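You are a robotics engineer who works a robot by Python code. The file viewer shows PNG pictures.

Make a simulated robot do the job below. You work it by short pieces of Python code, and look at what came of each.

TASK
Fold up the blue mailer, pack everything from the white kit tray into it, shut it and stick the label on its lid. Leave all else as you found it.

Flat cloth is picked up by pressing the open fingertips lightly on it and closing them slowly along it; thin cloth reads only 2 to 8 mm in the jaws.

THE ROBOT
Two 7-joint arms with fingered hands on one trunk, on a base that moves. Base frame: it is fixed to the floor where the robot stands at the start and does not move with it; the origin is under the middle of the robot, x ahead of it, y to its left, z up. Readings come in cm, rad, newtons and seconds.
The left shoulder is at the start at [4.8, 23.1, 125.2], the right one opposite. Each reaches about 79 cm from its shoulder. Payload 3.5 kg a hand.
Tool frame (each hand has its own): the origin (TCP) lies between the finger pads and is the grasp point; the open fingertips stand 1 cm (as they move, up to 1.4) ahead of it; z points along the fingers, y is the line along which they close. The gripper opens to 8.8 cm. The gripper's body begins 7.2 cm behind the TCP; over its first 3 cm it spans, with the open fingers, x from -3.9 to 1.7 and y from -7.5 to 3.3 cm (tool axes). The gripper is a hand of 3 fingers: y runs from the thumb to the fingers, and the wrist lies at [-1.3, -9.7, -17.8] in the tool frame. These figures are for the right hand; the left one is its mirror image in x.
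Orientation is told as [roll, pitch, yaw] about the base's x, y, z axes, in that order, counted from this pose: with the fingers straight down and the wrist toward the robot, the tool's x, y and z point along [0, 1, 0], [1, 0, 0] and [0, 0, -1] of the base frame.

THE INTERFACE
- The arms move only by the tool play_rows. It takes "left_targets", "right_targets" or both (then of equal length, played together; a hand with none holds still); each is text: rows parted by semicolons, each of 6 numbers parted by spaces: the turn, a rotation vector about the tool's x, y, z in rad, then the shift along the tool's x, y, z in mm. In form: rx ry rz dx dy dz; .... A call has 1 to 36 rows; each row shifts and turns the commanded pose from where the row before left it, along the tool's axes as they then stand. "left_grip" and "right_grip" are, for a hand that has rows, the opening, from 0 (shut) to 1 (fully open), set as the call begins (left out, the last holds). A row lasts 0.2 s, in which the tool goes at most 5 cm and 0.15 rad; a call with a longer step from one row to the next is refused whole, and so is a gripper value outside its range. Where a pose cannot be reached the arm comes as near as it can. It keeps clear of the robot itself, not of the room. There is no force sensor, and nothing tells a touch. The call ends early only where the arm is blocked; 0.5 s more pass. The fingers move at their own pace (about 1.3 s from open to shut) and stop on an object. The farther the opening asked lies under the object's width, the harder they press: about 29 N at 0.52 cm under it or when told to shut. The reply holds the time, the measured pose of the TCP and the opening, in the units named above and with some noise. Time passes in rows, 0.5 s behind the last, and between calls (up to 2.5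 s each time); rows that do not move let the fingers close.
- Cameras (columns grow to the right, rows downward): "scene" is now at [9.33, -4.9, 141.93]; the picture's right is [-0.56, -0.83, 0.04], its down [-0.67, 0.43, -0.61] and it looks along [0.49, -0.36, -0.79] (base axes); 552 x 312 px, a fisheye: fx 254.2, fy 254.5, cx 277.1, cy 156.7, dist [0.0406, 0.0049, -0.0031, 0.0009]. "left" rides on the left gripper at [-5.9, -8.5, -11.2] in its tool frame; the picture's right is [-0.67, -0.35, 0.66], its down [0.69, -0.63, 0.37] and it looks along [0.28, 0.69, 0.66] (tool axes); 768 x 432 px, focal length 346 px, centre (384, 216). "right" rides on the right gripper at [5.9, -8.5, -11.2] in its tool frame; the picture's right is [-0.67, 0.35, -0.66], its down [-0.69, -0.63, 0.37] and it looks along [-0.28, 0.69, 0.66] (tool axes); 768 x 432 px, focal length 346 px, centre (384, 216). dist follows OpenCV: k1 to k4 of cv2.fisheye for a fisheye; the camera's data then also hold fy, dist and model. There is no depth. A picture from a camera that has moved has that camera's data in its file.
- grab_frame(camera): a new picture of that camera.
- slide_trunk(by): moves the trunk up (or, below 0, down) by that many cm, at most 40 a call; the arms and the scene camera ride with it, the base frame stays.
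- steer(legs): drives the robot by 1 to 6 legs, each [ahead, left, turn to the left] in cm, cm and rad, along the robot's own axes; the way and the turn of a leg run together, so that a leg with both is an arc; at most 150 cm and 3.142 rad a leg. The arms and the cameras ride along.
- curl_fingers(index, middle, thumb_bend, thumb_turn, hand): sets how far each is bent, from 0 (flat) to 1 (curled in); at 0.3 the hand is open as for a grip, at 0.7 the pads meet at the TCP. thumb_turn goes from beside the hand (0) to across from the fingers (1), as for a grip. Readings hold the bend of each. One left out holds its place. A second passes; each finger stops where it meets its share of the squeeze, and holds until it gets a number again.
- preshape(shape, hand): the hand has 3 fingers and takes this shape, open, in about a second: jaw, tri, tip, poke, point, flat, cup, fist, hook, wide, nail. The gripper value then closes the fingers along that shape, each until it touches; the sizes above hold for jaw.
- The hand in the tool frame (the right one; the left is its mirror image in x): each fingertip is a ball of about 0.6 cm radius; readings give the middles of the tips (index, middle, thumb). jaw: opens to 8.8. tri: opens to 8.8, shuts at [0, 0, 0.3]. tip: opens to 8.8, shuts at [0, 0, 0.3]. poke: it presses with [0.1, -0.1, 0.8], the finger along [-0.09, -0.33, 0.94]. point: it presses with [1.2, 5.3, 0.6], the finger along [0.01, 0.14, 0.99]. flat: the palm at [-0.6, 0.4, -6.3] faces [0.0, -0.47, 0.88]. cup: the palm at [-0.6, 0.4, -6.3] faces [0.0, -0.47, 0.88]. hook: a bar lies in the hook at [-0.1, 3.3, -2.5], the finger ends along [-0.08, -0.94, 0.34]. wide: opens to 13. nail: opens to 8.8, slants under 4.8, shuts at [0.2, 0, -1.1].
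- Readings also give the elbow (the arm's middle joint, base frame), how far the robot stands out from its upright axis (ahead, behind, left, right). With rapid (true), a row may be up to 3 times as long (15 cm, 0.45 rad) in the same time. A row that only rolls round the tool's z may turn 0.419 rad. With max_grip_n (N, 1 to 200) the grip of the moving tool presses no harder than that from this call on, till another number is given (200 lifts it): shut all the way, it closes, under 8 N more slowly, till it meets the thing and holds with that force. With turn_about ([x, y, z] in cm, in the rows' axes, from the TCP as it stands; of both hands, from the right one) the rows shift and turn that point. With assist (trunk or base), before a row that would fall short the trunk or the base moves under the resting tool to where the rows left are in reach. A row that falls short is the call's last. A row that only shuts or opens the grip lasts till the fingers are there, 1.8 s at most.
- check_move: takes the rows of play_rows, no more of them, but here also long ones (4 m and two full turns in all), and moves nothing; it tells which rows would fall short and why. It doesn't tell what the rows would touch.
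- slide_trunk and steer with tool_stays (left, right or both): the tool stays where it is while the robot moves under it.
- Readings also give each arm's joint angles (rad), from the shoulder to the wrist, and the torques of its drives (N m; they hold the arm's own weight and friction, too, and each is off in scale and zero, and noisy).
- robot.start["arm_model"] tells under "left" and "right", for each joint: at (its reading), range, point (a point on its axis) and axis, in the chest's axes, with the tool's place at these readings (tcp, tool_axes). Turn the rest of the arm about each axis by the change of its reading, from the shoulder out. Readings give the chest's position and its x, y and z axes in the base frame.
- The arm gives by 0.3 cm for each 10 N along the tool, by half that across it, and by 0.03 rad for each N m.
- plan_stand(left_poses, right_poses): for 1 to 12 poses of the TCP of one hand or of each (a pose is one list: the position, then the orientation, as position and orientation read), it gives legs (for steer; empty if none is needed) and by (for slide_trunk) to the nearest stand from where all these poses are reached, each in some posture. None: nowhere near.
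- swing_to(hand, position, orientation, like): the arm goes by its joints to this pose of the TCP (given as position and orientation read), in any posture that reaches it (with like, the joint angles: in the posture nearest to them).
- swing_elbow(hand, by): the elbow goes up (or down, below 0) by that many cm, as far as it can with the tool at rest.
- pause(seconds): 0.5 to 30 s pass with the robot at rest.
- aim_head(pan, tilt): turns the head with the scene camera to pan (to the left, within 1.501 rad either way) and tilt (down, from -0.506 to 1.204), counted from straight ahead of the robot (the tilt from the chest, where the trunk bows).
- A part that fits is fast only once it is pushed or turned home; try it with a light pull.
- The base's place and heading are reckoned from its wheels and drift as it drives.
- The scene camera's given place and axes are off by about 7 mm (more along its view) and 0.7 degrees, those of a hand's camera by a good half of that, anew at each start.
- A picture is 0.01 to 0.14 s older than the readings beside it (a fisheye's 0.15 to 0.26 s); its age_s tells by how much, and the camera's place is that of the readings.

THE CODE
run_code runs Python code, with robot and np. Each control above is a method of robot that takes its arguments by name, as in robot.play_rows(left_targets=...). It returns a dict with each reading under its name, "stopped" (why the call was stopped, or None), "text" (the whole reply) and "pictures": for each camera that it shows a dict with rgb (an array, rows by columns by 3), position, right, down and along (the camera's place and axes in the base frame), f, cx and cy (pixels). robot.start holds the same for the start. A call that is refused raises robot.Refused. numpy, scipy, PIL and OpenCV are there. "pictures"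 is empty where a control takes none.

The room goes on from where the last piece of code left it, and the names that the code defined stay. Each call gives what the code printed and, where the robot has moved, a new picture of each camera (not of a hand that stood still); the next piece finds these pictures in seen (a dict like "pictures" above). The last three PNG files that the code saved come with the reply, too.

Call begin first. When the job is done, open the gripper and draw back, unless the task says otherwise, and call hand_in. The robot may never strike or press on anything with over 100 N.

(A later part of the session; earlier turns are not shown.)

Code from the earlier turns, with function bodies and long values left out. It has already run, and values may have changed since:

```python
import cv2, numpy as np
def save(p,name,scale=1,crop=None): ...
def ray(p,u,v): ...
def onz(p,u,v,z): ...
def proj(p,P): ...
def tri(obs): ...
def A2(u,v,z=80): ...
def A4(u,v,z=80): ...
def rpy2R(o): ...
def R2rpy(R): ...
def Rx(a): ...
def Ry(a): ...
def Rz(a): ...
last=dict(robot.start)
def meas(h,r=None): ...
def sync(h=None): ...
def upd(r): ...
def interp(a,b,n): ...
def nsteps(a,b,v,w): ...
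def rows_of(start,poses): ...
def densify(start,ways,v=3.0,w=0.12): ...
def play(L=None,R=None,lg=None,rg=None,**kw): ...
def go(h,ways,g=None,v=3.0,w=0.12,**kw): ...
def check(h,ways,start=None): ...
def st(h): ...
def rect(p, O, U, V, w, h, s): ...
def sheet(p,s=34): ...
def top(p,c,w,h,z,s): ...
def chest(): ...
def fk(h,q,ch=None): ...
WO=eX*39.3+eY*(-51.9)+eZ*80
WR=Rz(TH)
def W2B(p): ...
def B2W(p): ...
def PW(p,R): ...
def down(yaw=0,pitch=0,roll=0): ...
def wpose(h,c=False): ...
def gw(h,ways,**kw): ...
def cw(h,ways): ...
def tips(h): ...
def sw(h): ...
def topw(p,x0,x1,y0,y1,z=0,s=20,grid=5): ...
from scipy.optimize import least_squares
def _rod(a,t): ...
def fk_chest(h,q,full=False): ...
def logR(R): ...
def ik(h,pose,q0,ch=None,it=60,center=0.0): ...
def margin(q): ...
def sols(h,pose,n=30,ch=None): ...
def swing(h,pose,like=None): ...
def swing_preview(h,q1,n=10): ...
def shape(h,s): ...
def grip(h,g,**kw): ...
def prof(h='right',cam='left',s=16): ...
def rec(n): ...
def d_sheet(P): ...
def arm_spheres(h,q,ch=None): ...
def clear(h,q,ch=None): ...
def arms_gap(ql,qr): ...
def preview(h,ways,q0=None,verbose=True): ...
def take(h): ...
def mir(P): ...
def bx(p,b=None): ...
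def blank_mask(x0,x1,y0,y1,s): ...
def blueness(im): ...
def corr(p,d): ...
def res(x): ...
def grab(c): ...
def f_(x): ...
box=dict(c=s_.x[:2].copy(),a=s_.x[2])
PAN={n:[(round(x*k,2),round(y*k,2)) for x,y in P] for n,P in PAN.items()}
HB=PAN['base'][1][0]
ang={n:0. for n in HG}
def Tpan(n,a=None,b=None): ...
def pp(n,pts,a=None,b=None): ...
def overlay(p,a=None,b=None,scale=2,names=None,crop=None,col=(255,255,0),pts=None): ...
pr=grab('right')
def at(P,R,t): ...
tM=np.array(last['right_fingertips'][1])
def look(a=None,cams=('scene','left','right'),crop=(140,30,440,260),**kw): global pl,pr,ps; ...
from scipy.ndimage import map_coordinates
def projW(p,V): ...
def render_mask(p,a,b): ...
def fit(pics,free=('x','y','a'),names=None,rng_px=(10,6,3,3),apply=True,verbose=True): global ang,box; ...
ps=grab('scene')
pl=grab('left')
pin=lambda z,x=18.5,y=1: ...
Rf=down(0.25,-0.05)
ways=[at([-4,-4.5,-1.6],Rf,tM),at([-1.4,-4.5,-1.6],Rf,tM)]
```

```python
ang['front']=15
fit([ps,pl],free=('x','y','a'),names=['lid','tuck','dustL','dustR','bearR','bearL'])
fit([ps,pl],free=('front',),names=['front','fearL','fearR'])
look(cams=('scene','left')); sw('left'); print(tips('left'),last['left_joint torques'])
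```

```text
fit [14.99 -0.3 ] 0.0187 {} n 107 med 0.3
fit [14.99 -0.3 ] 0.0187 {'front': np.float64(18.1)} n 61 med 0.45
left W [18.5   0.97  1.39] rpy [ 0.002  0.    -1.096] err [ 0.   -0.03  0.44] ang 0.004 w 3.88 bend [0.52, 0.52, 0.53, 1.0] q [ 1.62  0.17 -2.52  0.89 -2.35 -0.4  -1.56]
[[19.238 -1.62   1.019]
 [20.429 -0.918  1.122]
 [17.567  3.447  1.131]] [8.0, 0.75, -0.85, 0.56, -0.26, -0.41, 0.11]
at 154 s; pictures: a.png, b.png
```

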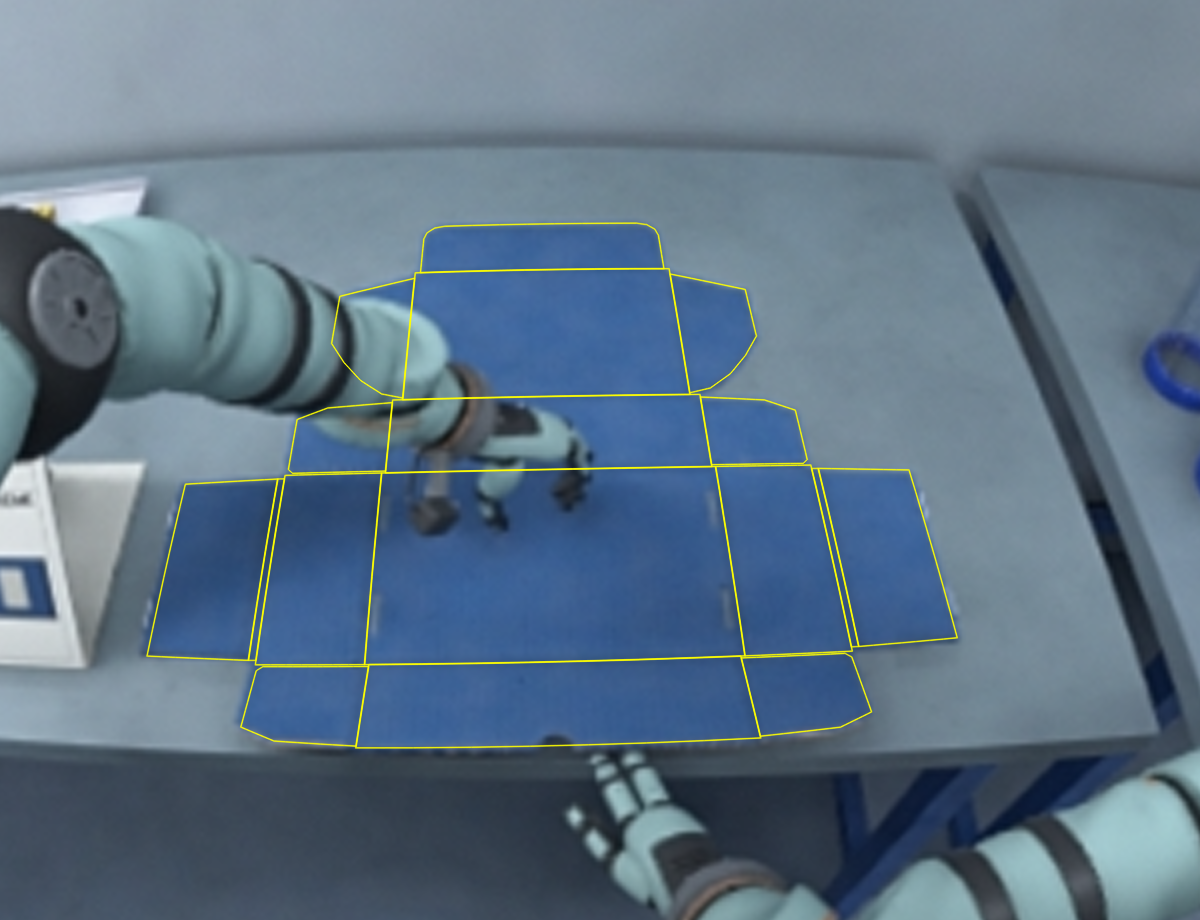

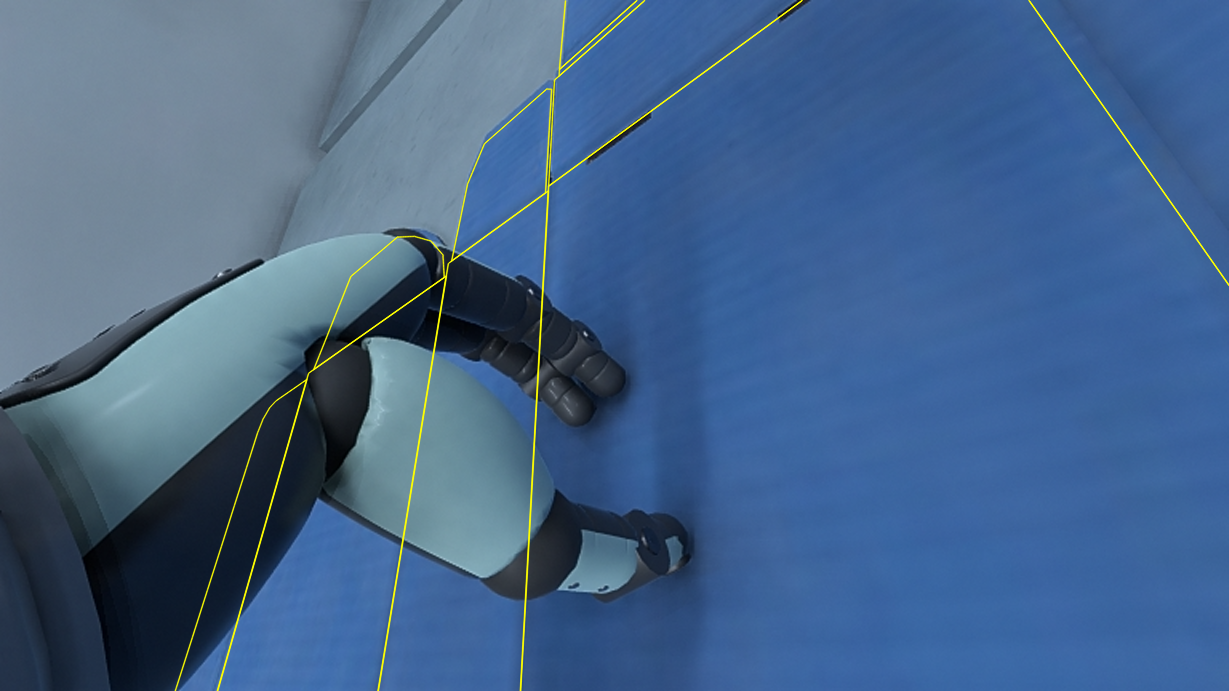

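```python
pin=lambda z,x=10.2,y=-1,yaw=-1.4:([x,y,z],down(yaw,0))
print(cw('left',[pin(5,18.5,1,-1.1),pin(5),pin(1)]))
gw('left',[pin(5,18.5,1,-1.1),pin(5),pin(3)],v=2); gw('left',pin(0.85),v=0.6); sw('left'); sw('right'); print(last['right_joint torques'])
ps=grab('scene');pl=grab('left')
fit([ps,pl],free=('x','y','a','front'))
look(cams=('scene','left'))
```

```text
every row is in reach
left fingertips at the last pose, as now bent (base frame): [[62.7, -40.1, 80.6], [64.0, -39.5, 80.7], [61.1, -35.1, 80.7]]
left W [10.26 -0.96  1.3 ] rpy [ 0.006  0.002 -1.403] err [0.06 0.04 0.45] ang 0.007 w 4.06 bend [0.53, 0.53, 0.51, 1.0] q [ 1.66  0.26 -2.37  1.22 -2.45 -0.31 -1.88]
right W [-9.13 -6.   -0.18] rpy [-0.    -0.05   0.254] err [-0.01 -0.2  -0.1 ] ang 0.004 w 8.06 bend [0.0, 0.0, 0.7, 0.0] q [ 0.76  0.69 -1.64  2.2   0.44 -1.73  2.17]
[8.33, 2.36, 3.03, 3.97, -0.42, -0.03, 0.02]
fit [16.24  0.03] 0.0276 {'front': np.float64(3.3)} n 278 med 0.3
at 158 s; pictures: scene, left, a.png, b.png
```

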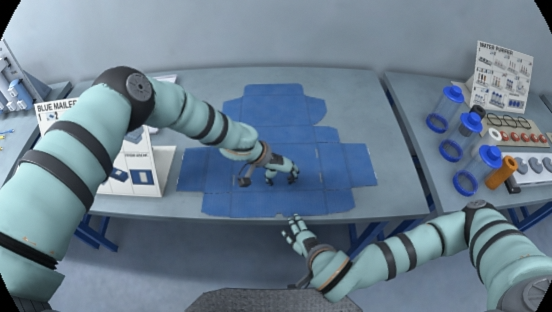

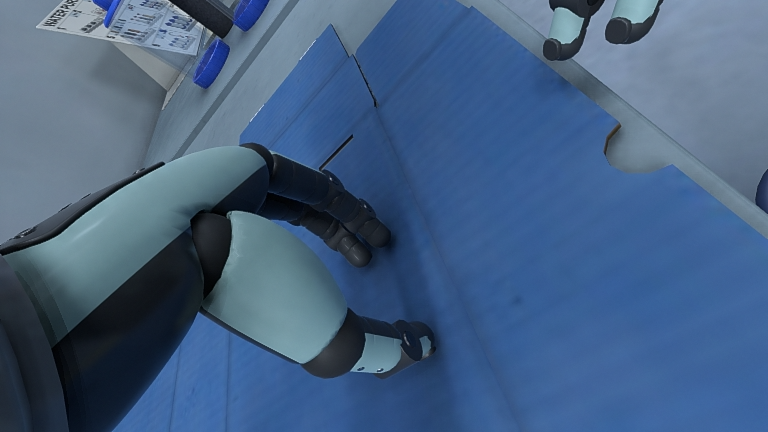

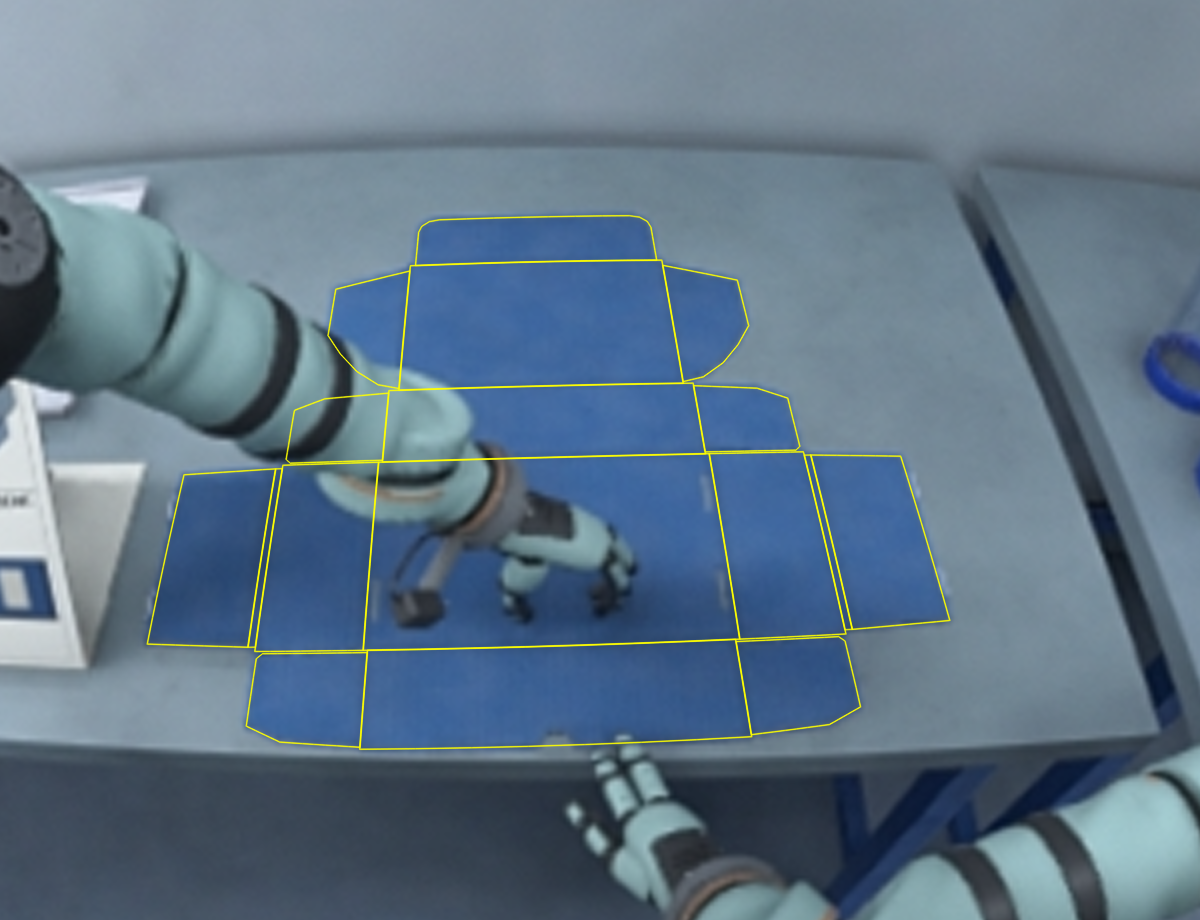

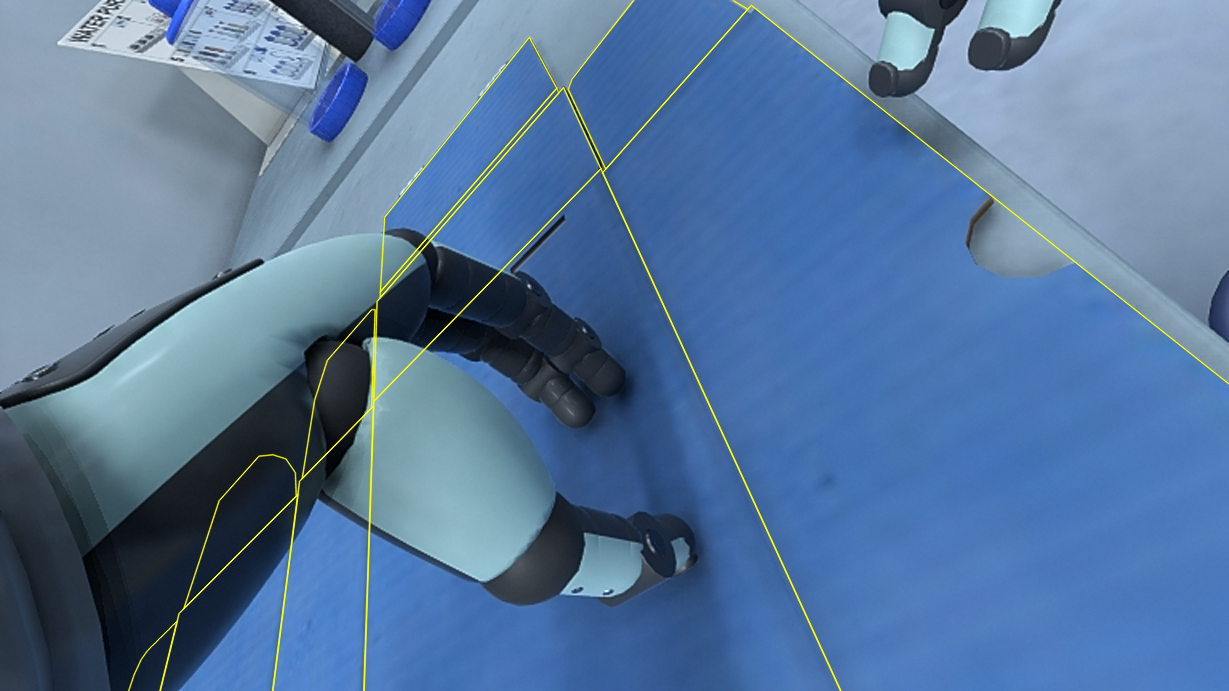

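```python
gw('right',at([-4,-6,6],Rf,tM))
gw('right',([-4,-7,5],down(0.1,0)))
shape('right','nail'); grip('right',0.4); print(last['right_fingertips'],last['right_bend'])
r=upd(robot.curl_fingers(index=1.0,hand='right')); r=upd(robot.pause(seconds=0.5)); print(last['right_fingertips'],last['right_bend'])
tT=np.array(last['right_fingertips'][2]); Rn=down(0.1,0)
gw('right',at([-1.2,-6,1.6],Rn,tT),v=1.5); sw('right'); print(tips('right'))
pl=grab('left'); save(pl,'a.png',4,(440,0,768,200))
```

```text
[[0.1, 2.35, -1.05], [-0.83, -0.2, -3.99], [0.03, -2.39, -1.19]] [0.63, 0.93, 0.42, 1.0]
[[0.41, -0.62, -4.68], [-0.83, -0.2, -3.99], [0.18, -2.55, -1.23]] [0.99, 0.93, 0.42, 1.0]
right W [ 1.29 -6.12  0.45] rpy [-0.002 -0.001  0.104] err [-0.07 -0.2   0.08] ang 0.005 w 2.68 bend [1.0, 0.93, 0.42, 1.0] q [ 0.87  0.65 -1.46  1.95  0.67 -1.59  2.06]
[[ 0.808 -5.7    5.249]
 [ 1.172 -6.961  4.441]
 [-1.267 -6.205  1.677]]
at 167 s; pictures: scene, right, a.png
```

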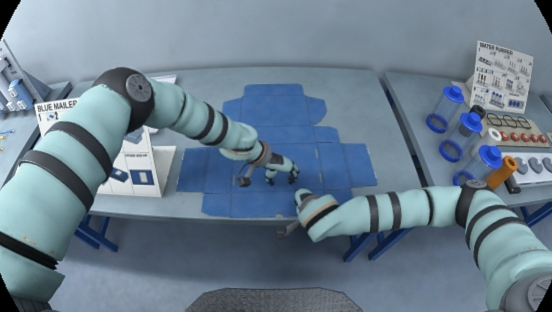

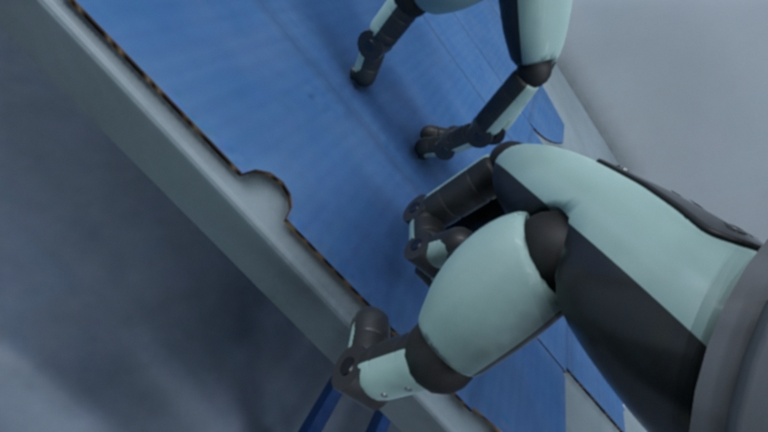

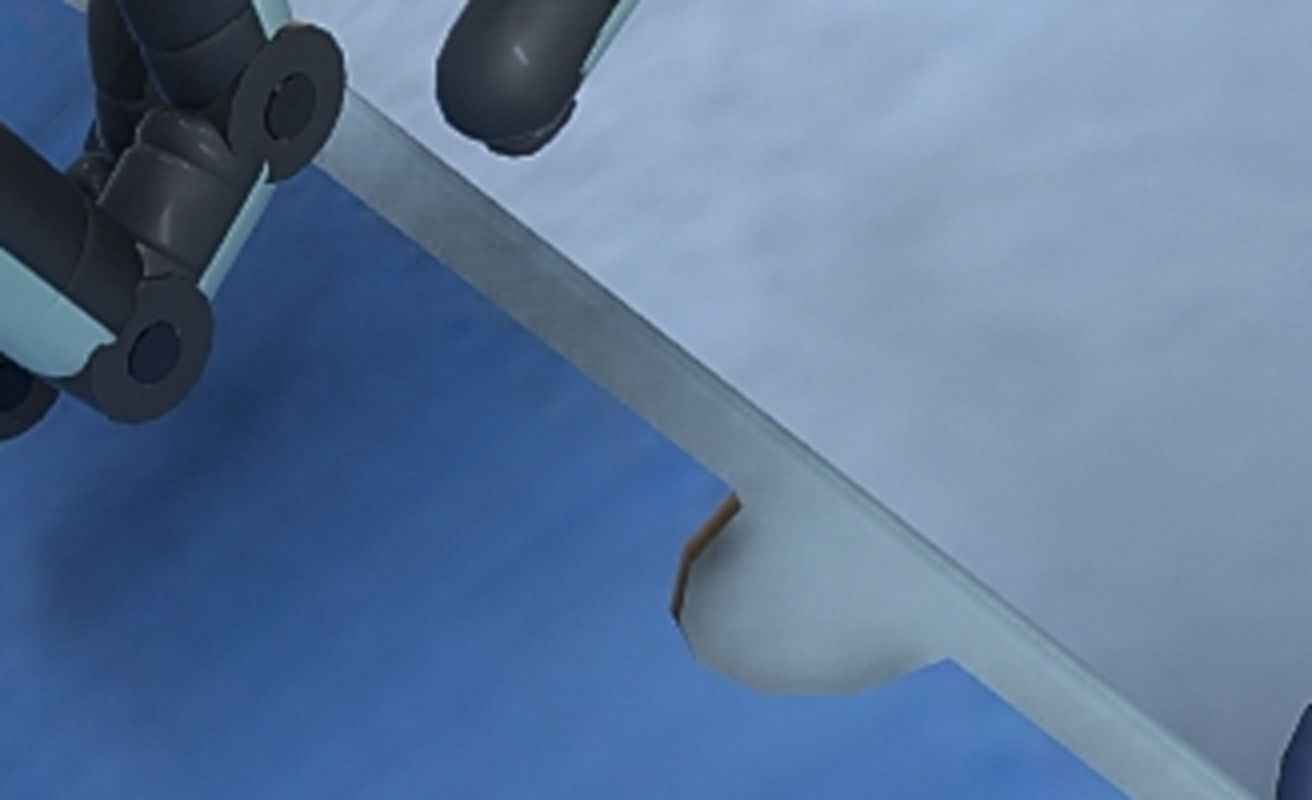

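```python
tT=np.array(last['right_fingertips'][2])
for z in [1.0,0.75,0.55,0.35]:
    gw('right',at([-0.55,-6,z],Rn,tT)); print(z,(wpose('right')[0]-wpose('right',1)[0]).round(2),tips('right')[2].round(2),last['right_fingertips'][2],last['right_joint torques'])
pl=grab('left'); save(pl,'a.png',4,(440,0,768,200))
```

```text
1.0 [-0.1  -0.04  0.  ] [-0.65 -6.05  1.  ] [0.18, -2.55, -1.23] [10.14, 3.4, 3.99, 3.63, -0.4, 0.02, 0.1]
0.75 [-0.   -0.02 -0.01] [-0.55 -6.03  0.74] [0.18, -2.55, -1.23] [10.88, 2.78, 4.04, 3.27, -0.36, 0.0, 0.08]
0.55 [-0.07 -0.09  0.05] [-0.59 -6.27  0.63] [0.0, -2.54, -1.26] [9.88, 2.7, 3.4, 1.95, -0.18, 0.06, 0.02]
0.35 [-0.09 -0.08  0.22] [-0.47 -6.27  0.54] [-0.01, -2.4, -1.2] [7.32, 3.0, 2.22, 0.58, 0.08, 0.14, 0.01]
at 169 s; pictures: scene, right, a.png
```

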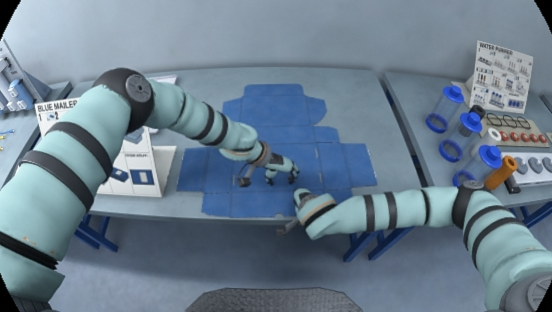

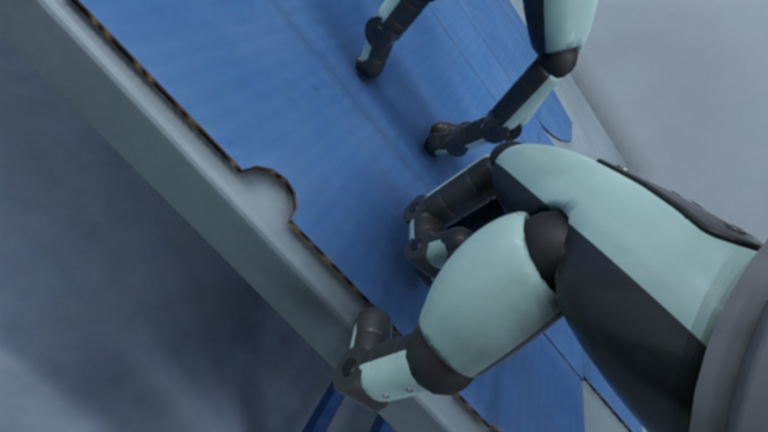

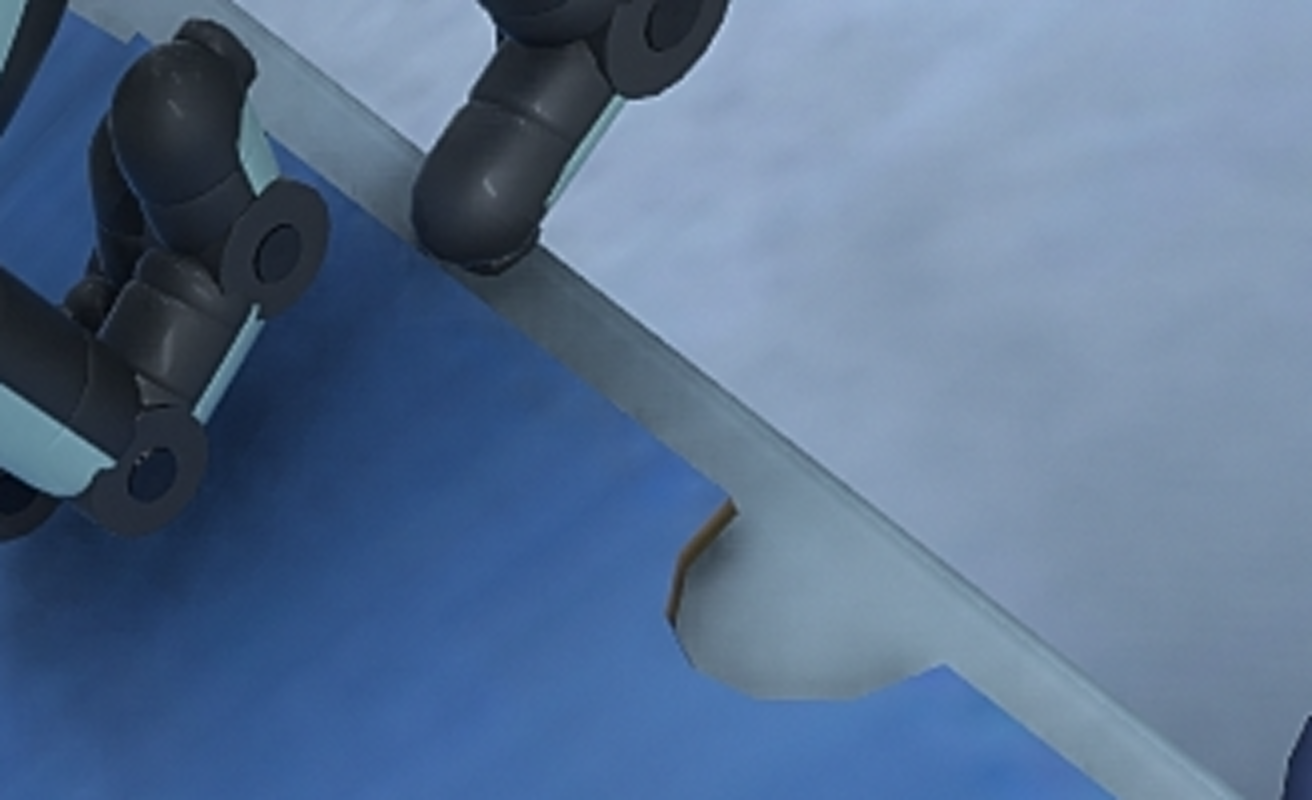

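```python
def info(h,i=None):
    t=tips(h); print(h,'err',(wpose(h)[0]-wpose(h,1)[0]).round(2),'tip',(t if i is None else t[i]).round(2).tolist(),'tq',last[h+'_joint torques'])
ims=[]
for x,z in [(-0.2,0.5),(0.1,0.55),(0.25,1.0),(0.4,1.6)]:
    gw('right',at([x,-6,z],Rn,tT),v=0.3); info('right',2)
    pl=grab('left'); ims.append(cv2.resize(pl['rgb'][0:200,440:768],None,fx=2,fy=2,interpolation=cv2.INTER_CUBIC))
save(np.vstack([np.hstack(ims[:2]),np.hstack(ims[2:])]),'a.png')
```

```text
right err [-0.11 -0.06  0.05] tip [-0.22, -6.26, 0.45] tq [9.63, 4.28, 3.35, 0.05, -0.54, -0.15, 0.04]
right err [-0.25  0.13  0.15] tip [-0.15, -6.15, 0.69] tq [10.36, 3.87, 3.98, -0.31, -0.94, -0.13, 0.12]
right err [-0.24  0.14 -0.12] tip [-0.05, -5.92, 0.78] tq [13.14, 4.56, 5.86, 2.24, -1.17, -0.44, 0.11]
right err [-0.35 -0.06 -0.25] tip [-0.07, -6.17, 1.22] tq [13.42, 4.44, 5.89, 1.73, -1.21, -0.48, 0.11]
at 172 s; pictures: scene, right, a.png
```

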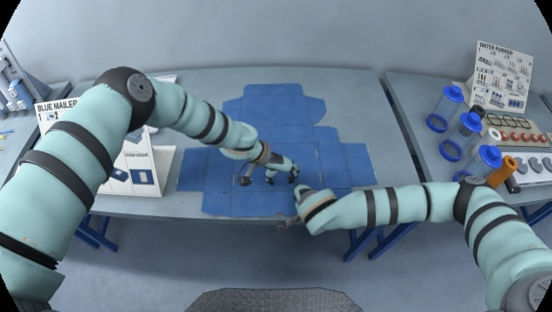

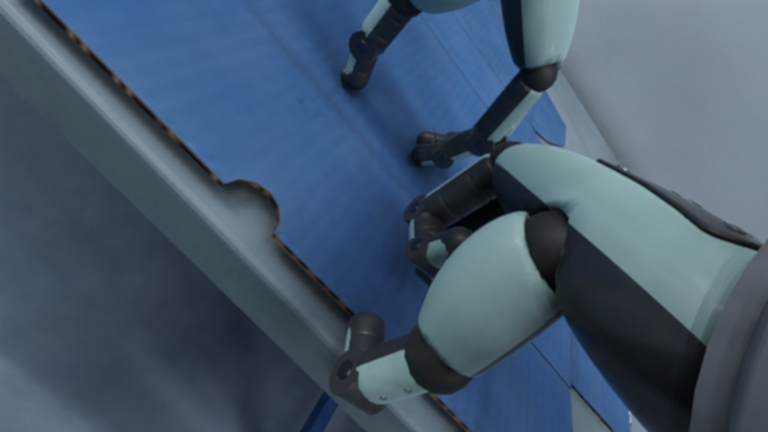

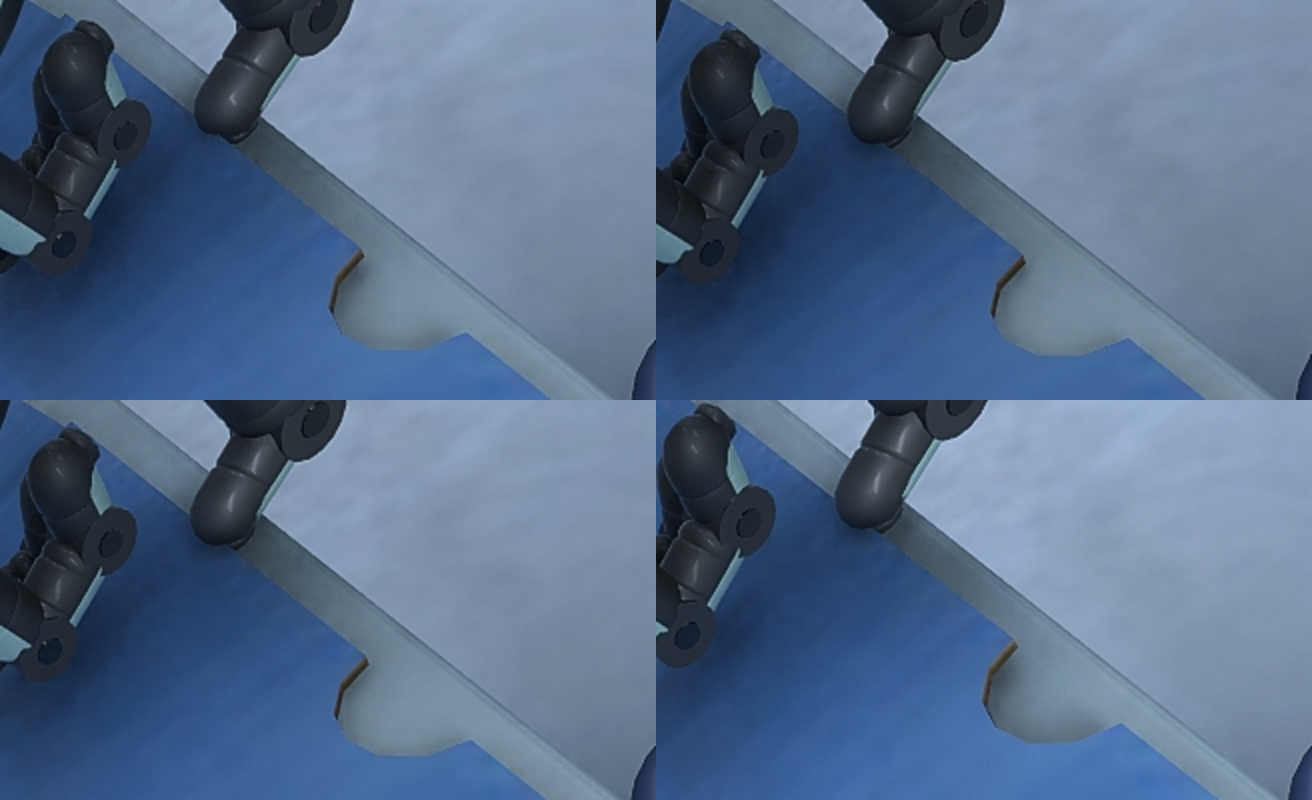

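```python
def arcF(th,r=7.68,y=-6,off=(0.05,0,0.3)):
    a=dict(ang);a['front']=th; return pp('front',[-HB-r,y],a)+np.array(off)
gw('right',[at(arcF(t),Rn,tT) for t in range(10,41,5)],v=0.7); info('right',2); info('left')
ang['front']=38
ps=grab('scene');pl=grab('left');pr=grab('right'); fit([ps,pl],free=('x','y','a','front'))
look()
```

```text
right err [-0.46  0.01 -0.23] tip [1.51, -6.41, 5.01] tq [14.53, 5.15, 6.67, 1.25, -1.39, -0.76, 0.07]
left err [ 0.12 -0.21  0.48] tip [[10.31, -3.72, 1.0], [11.56, -3.63, 1.02], [9.96, 1.29, 1.16]] tq [6.37, 0.69, -0.99, 1.19, -0.29, -0.17, 0.01]
fit [16.67  0.07] 0.0476 {'front': np.float64(34.3)} n 210 med 0.21
at 174 s; pictures: scene, right, a.png, b.png, c.png
```

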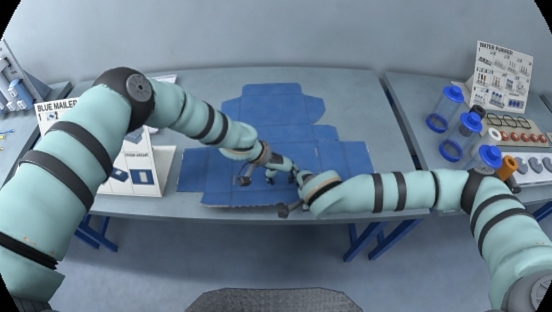

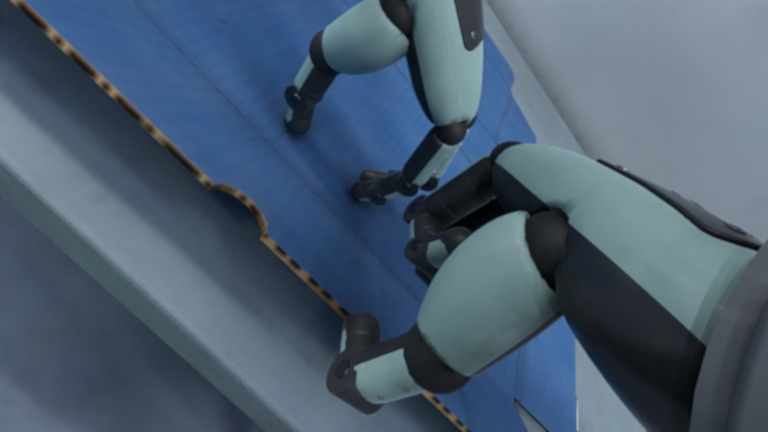

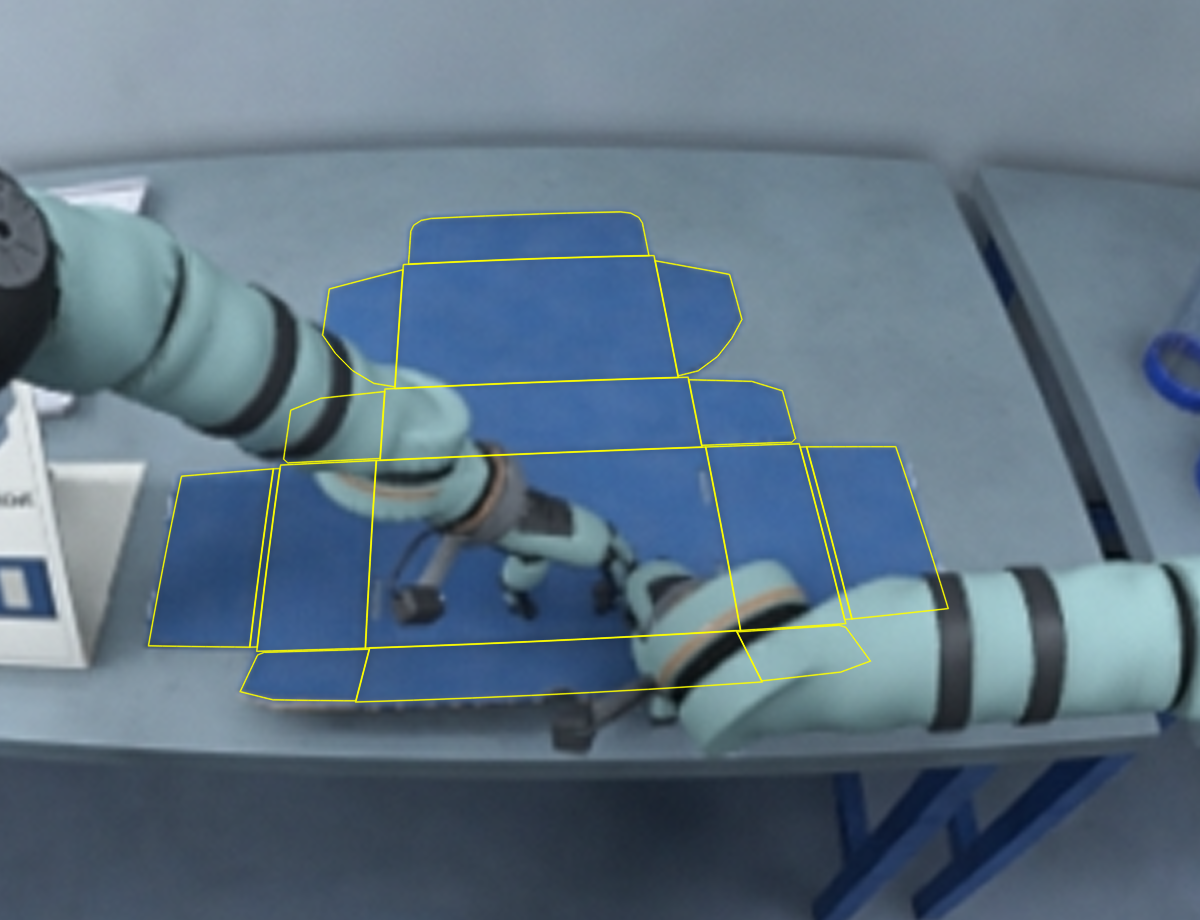

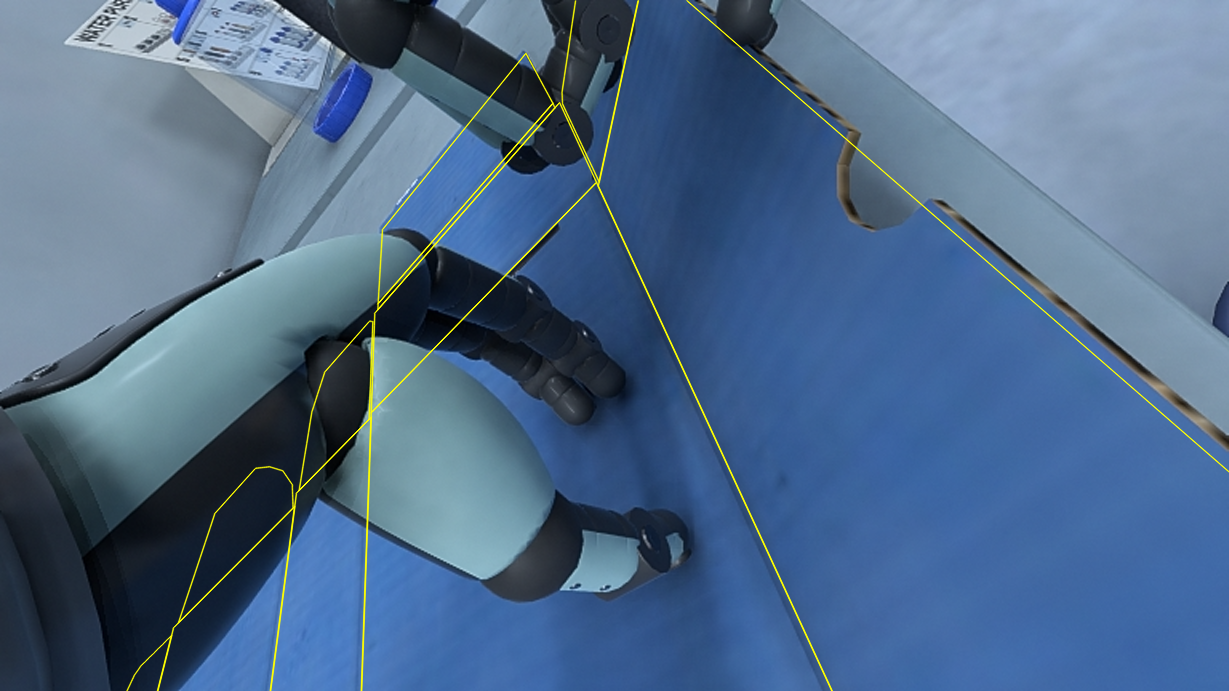

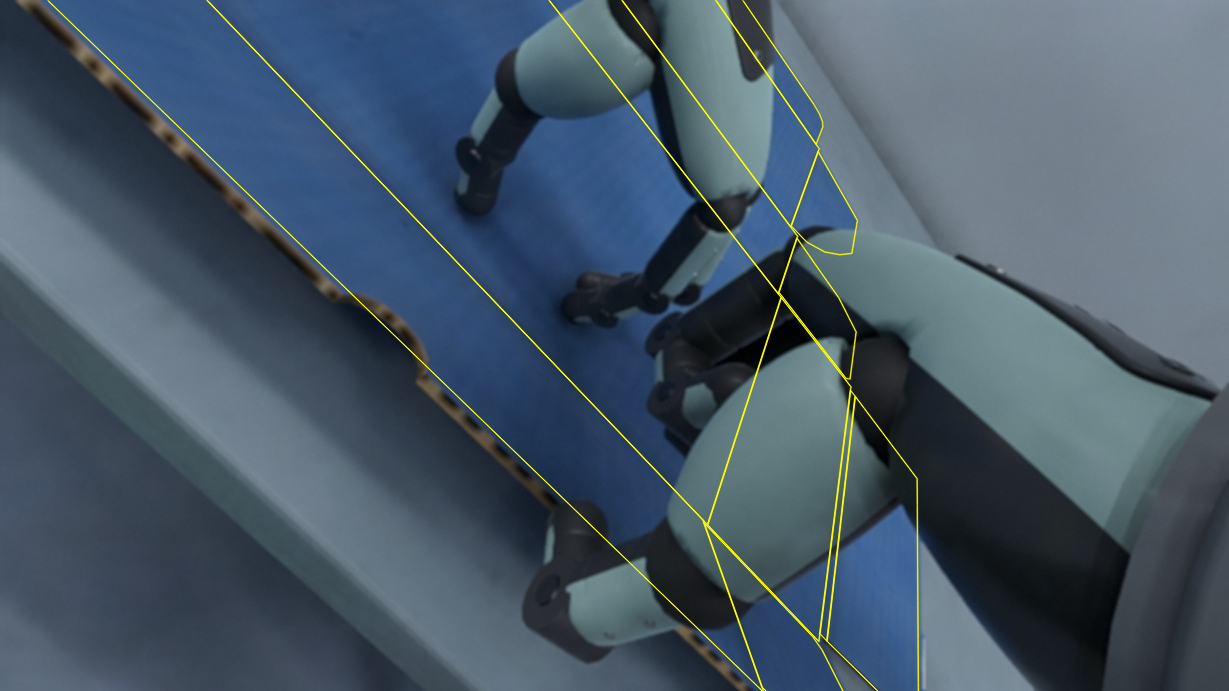

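```python
gw('right',[at([0.8,-6,4.2],Rn,tT),at([-1.5,-6,3.5],Rn,tT),at([-3,-6,3.5],Rn,tT)],v=0.7)
ang['front']=20
ps=grab('scene');pl=grab('left');pr=grab('right'); fit([ps,pl],free=('x','y','a'),names=[n for n in PAN if n[:2] not in('fr','fe')])
def ang_from_pt(p,u,v,n,pt,hinge=None,scale=1):
    hinge=hinge or n; best=None
    for t in np.arange(-30,200,0.25):
        a=dict(ang);a[hinge]=t; e=np.linalg.norm(projW(p,pp(n,pt,a))[0]-(np.array([u,v])+.5)/scale+.5)
        if best is None or e<best[1]: best=(t,e)
    return best
fit([ps,pl,pr],free=('front',),names=['front','fearL','fearR'],rng_px=(40,20,10,4))
look(cams=('left','right'))
robot.pause(seconds=10)
ps=grab('scene');pl=grab('left');pr=grab('right');fit([ps,pl,pr],free=('front',),names=['front','fearL','fearR'],rng_px=(20,10,4))
```

```text
fit [16.63  0.06] 0.0473 {} n 195 med 0.29
fit [16.63  0.06] 0.0473 {'front': np.float64(10.6)} n 93 med 0.63
fit [16.63  0.06] 0.0473 {'front': np.float64(10.8)} n 86 med 0.63
at 186 s; pictures: scene, right, b.png, c.png
```

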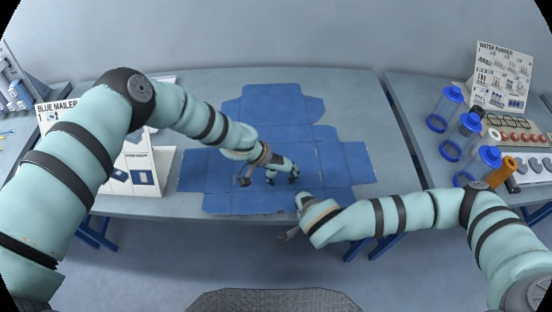

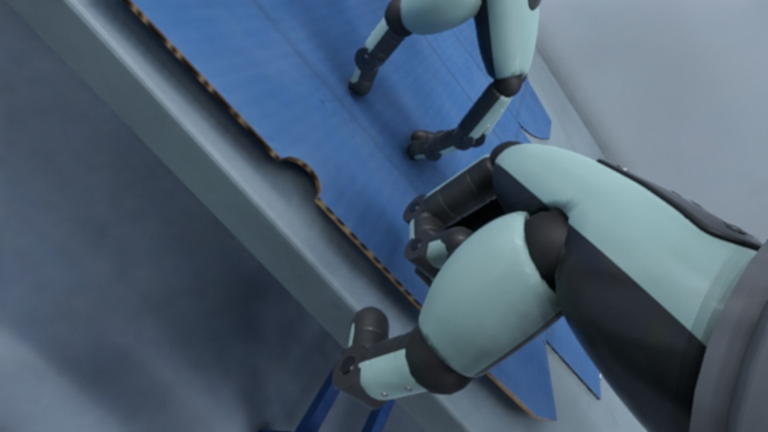

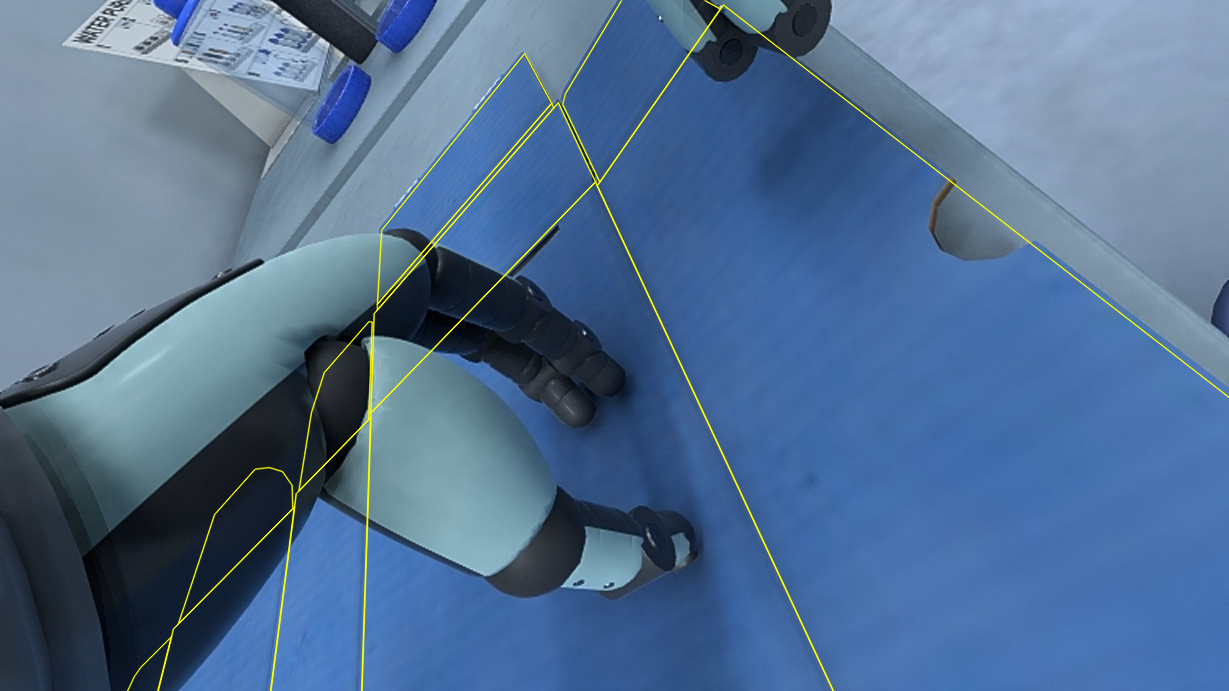

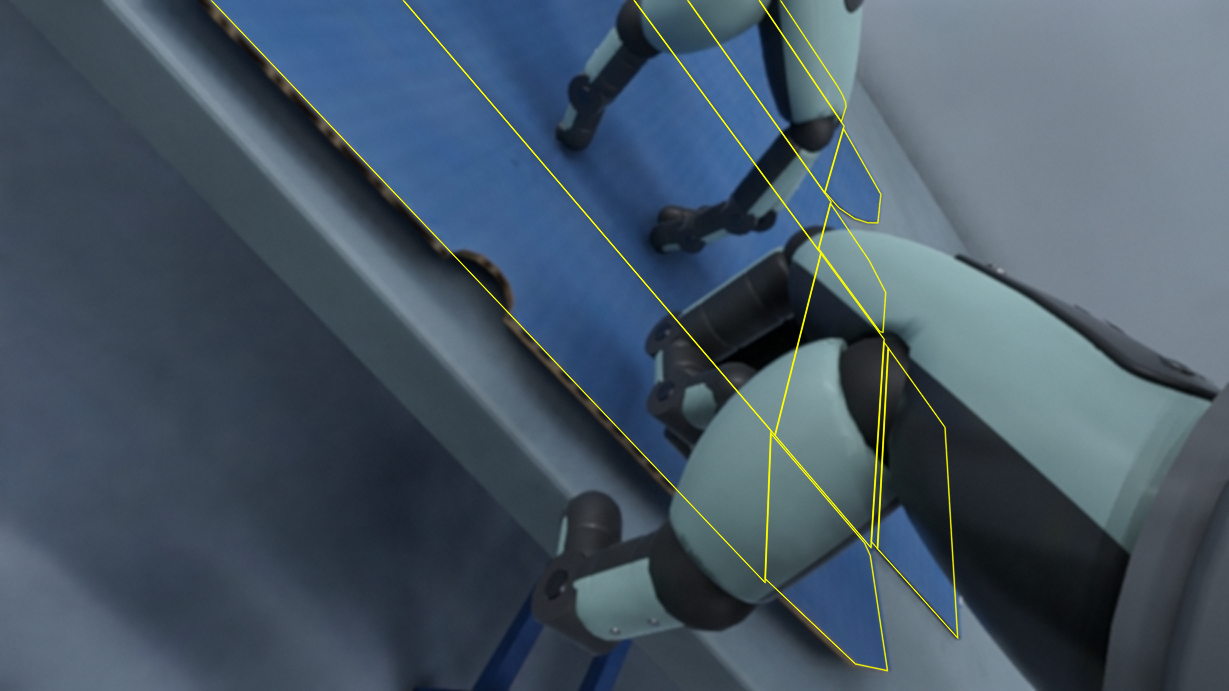

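```python
gw('right',([-8,-5,4],down(0.2,0)))
shape('right','flat'); upd(robot.pause(seconds=0.5)); tM=np.array(last['right_fingertips'][1]); print(last['right_fingertips'])
Rf=down(0.25,-0.1)
def arcP(n,th,pt,o=0.7,hinge=None,extra=None):
    a=dict(ang); a[hinge or n]=th
    if extra: a.update(extra)
    return pp(n,[pt[0],pt[1],-o],a)
y=-3.6
gw('right',[at([-2,y,2.5],Rf,tM),at([-1,y,0.8],Rf,tM),at([0.9,y,0.8],Rf,tM)],v=1.2); info('right',1)
gw('right',[at(arcP('front',t,(-HB-6.7,y)),Rf,tM) for t in range(20,51,6)],v=0.8); info('right',1)
ang['front']=52
ps=grab('scene');pl=grab('left');pr=grab('right'); fit([ps,pl],free=('x','y','a'),names=[n for n in PAN if n[:2] not in('fr','fe')])
gw('right',[at(arcP('front',t,(-HB-6.5,y)),Rf,tM) for t in range(56,87,6)],v=0.8); info('right',1)
ang['front']=85
ps=grab('scene');pl=grab('left');pr=grab('right'); fit([ps,pl],free=('x','y','a'),names=[n for n in PAN if n[:2] not in('fr','fe')])
look()
```

```text
[[1.0, 8.13, -2.03], [-0.88, 8.74, -1.5], [3.46, 4.75, -4.0]]
right err [-0.07 -0.03 -0.13] tip [0.95, -3.54, 0.58] tq [7.83, 3.02, 2.89, 4.51, -0.29, -0.13, 0.09]
right err [-0.48 -0.14 -0.38] tip [3.04, -4.23, 4.4] tq [11.34, 4.78, 5.32, 3.54, -1.21, -0.93, 0.21]
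fit [16.68  0.09] 0.0502 {} n 194 med 0.3
right err [-0.3   0.05 -0.34] tip [7.22, -3.83, 6.79] tq [11.82, 3.58, 5.79, 2.73, -1.27, -0.61, 0.14]
fit [16.67  0.1 ] 0.0522 {} n 245 med 0.36
at 194 s; pictures: scene, right, a.png, b.png, c.png
```

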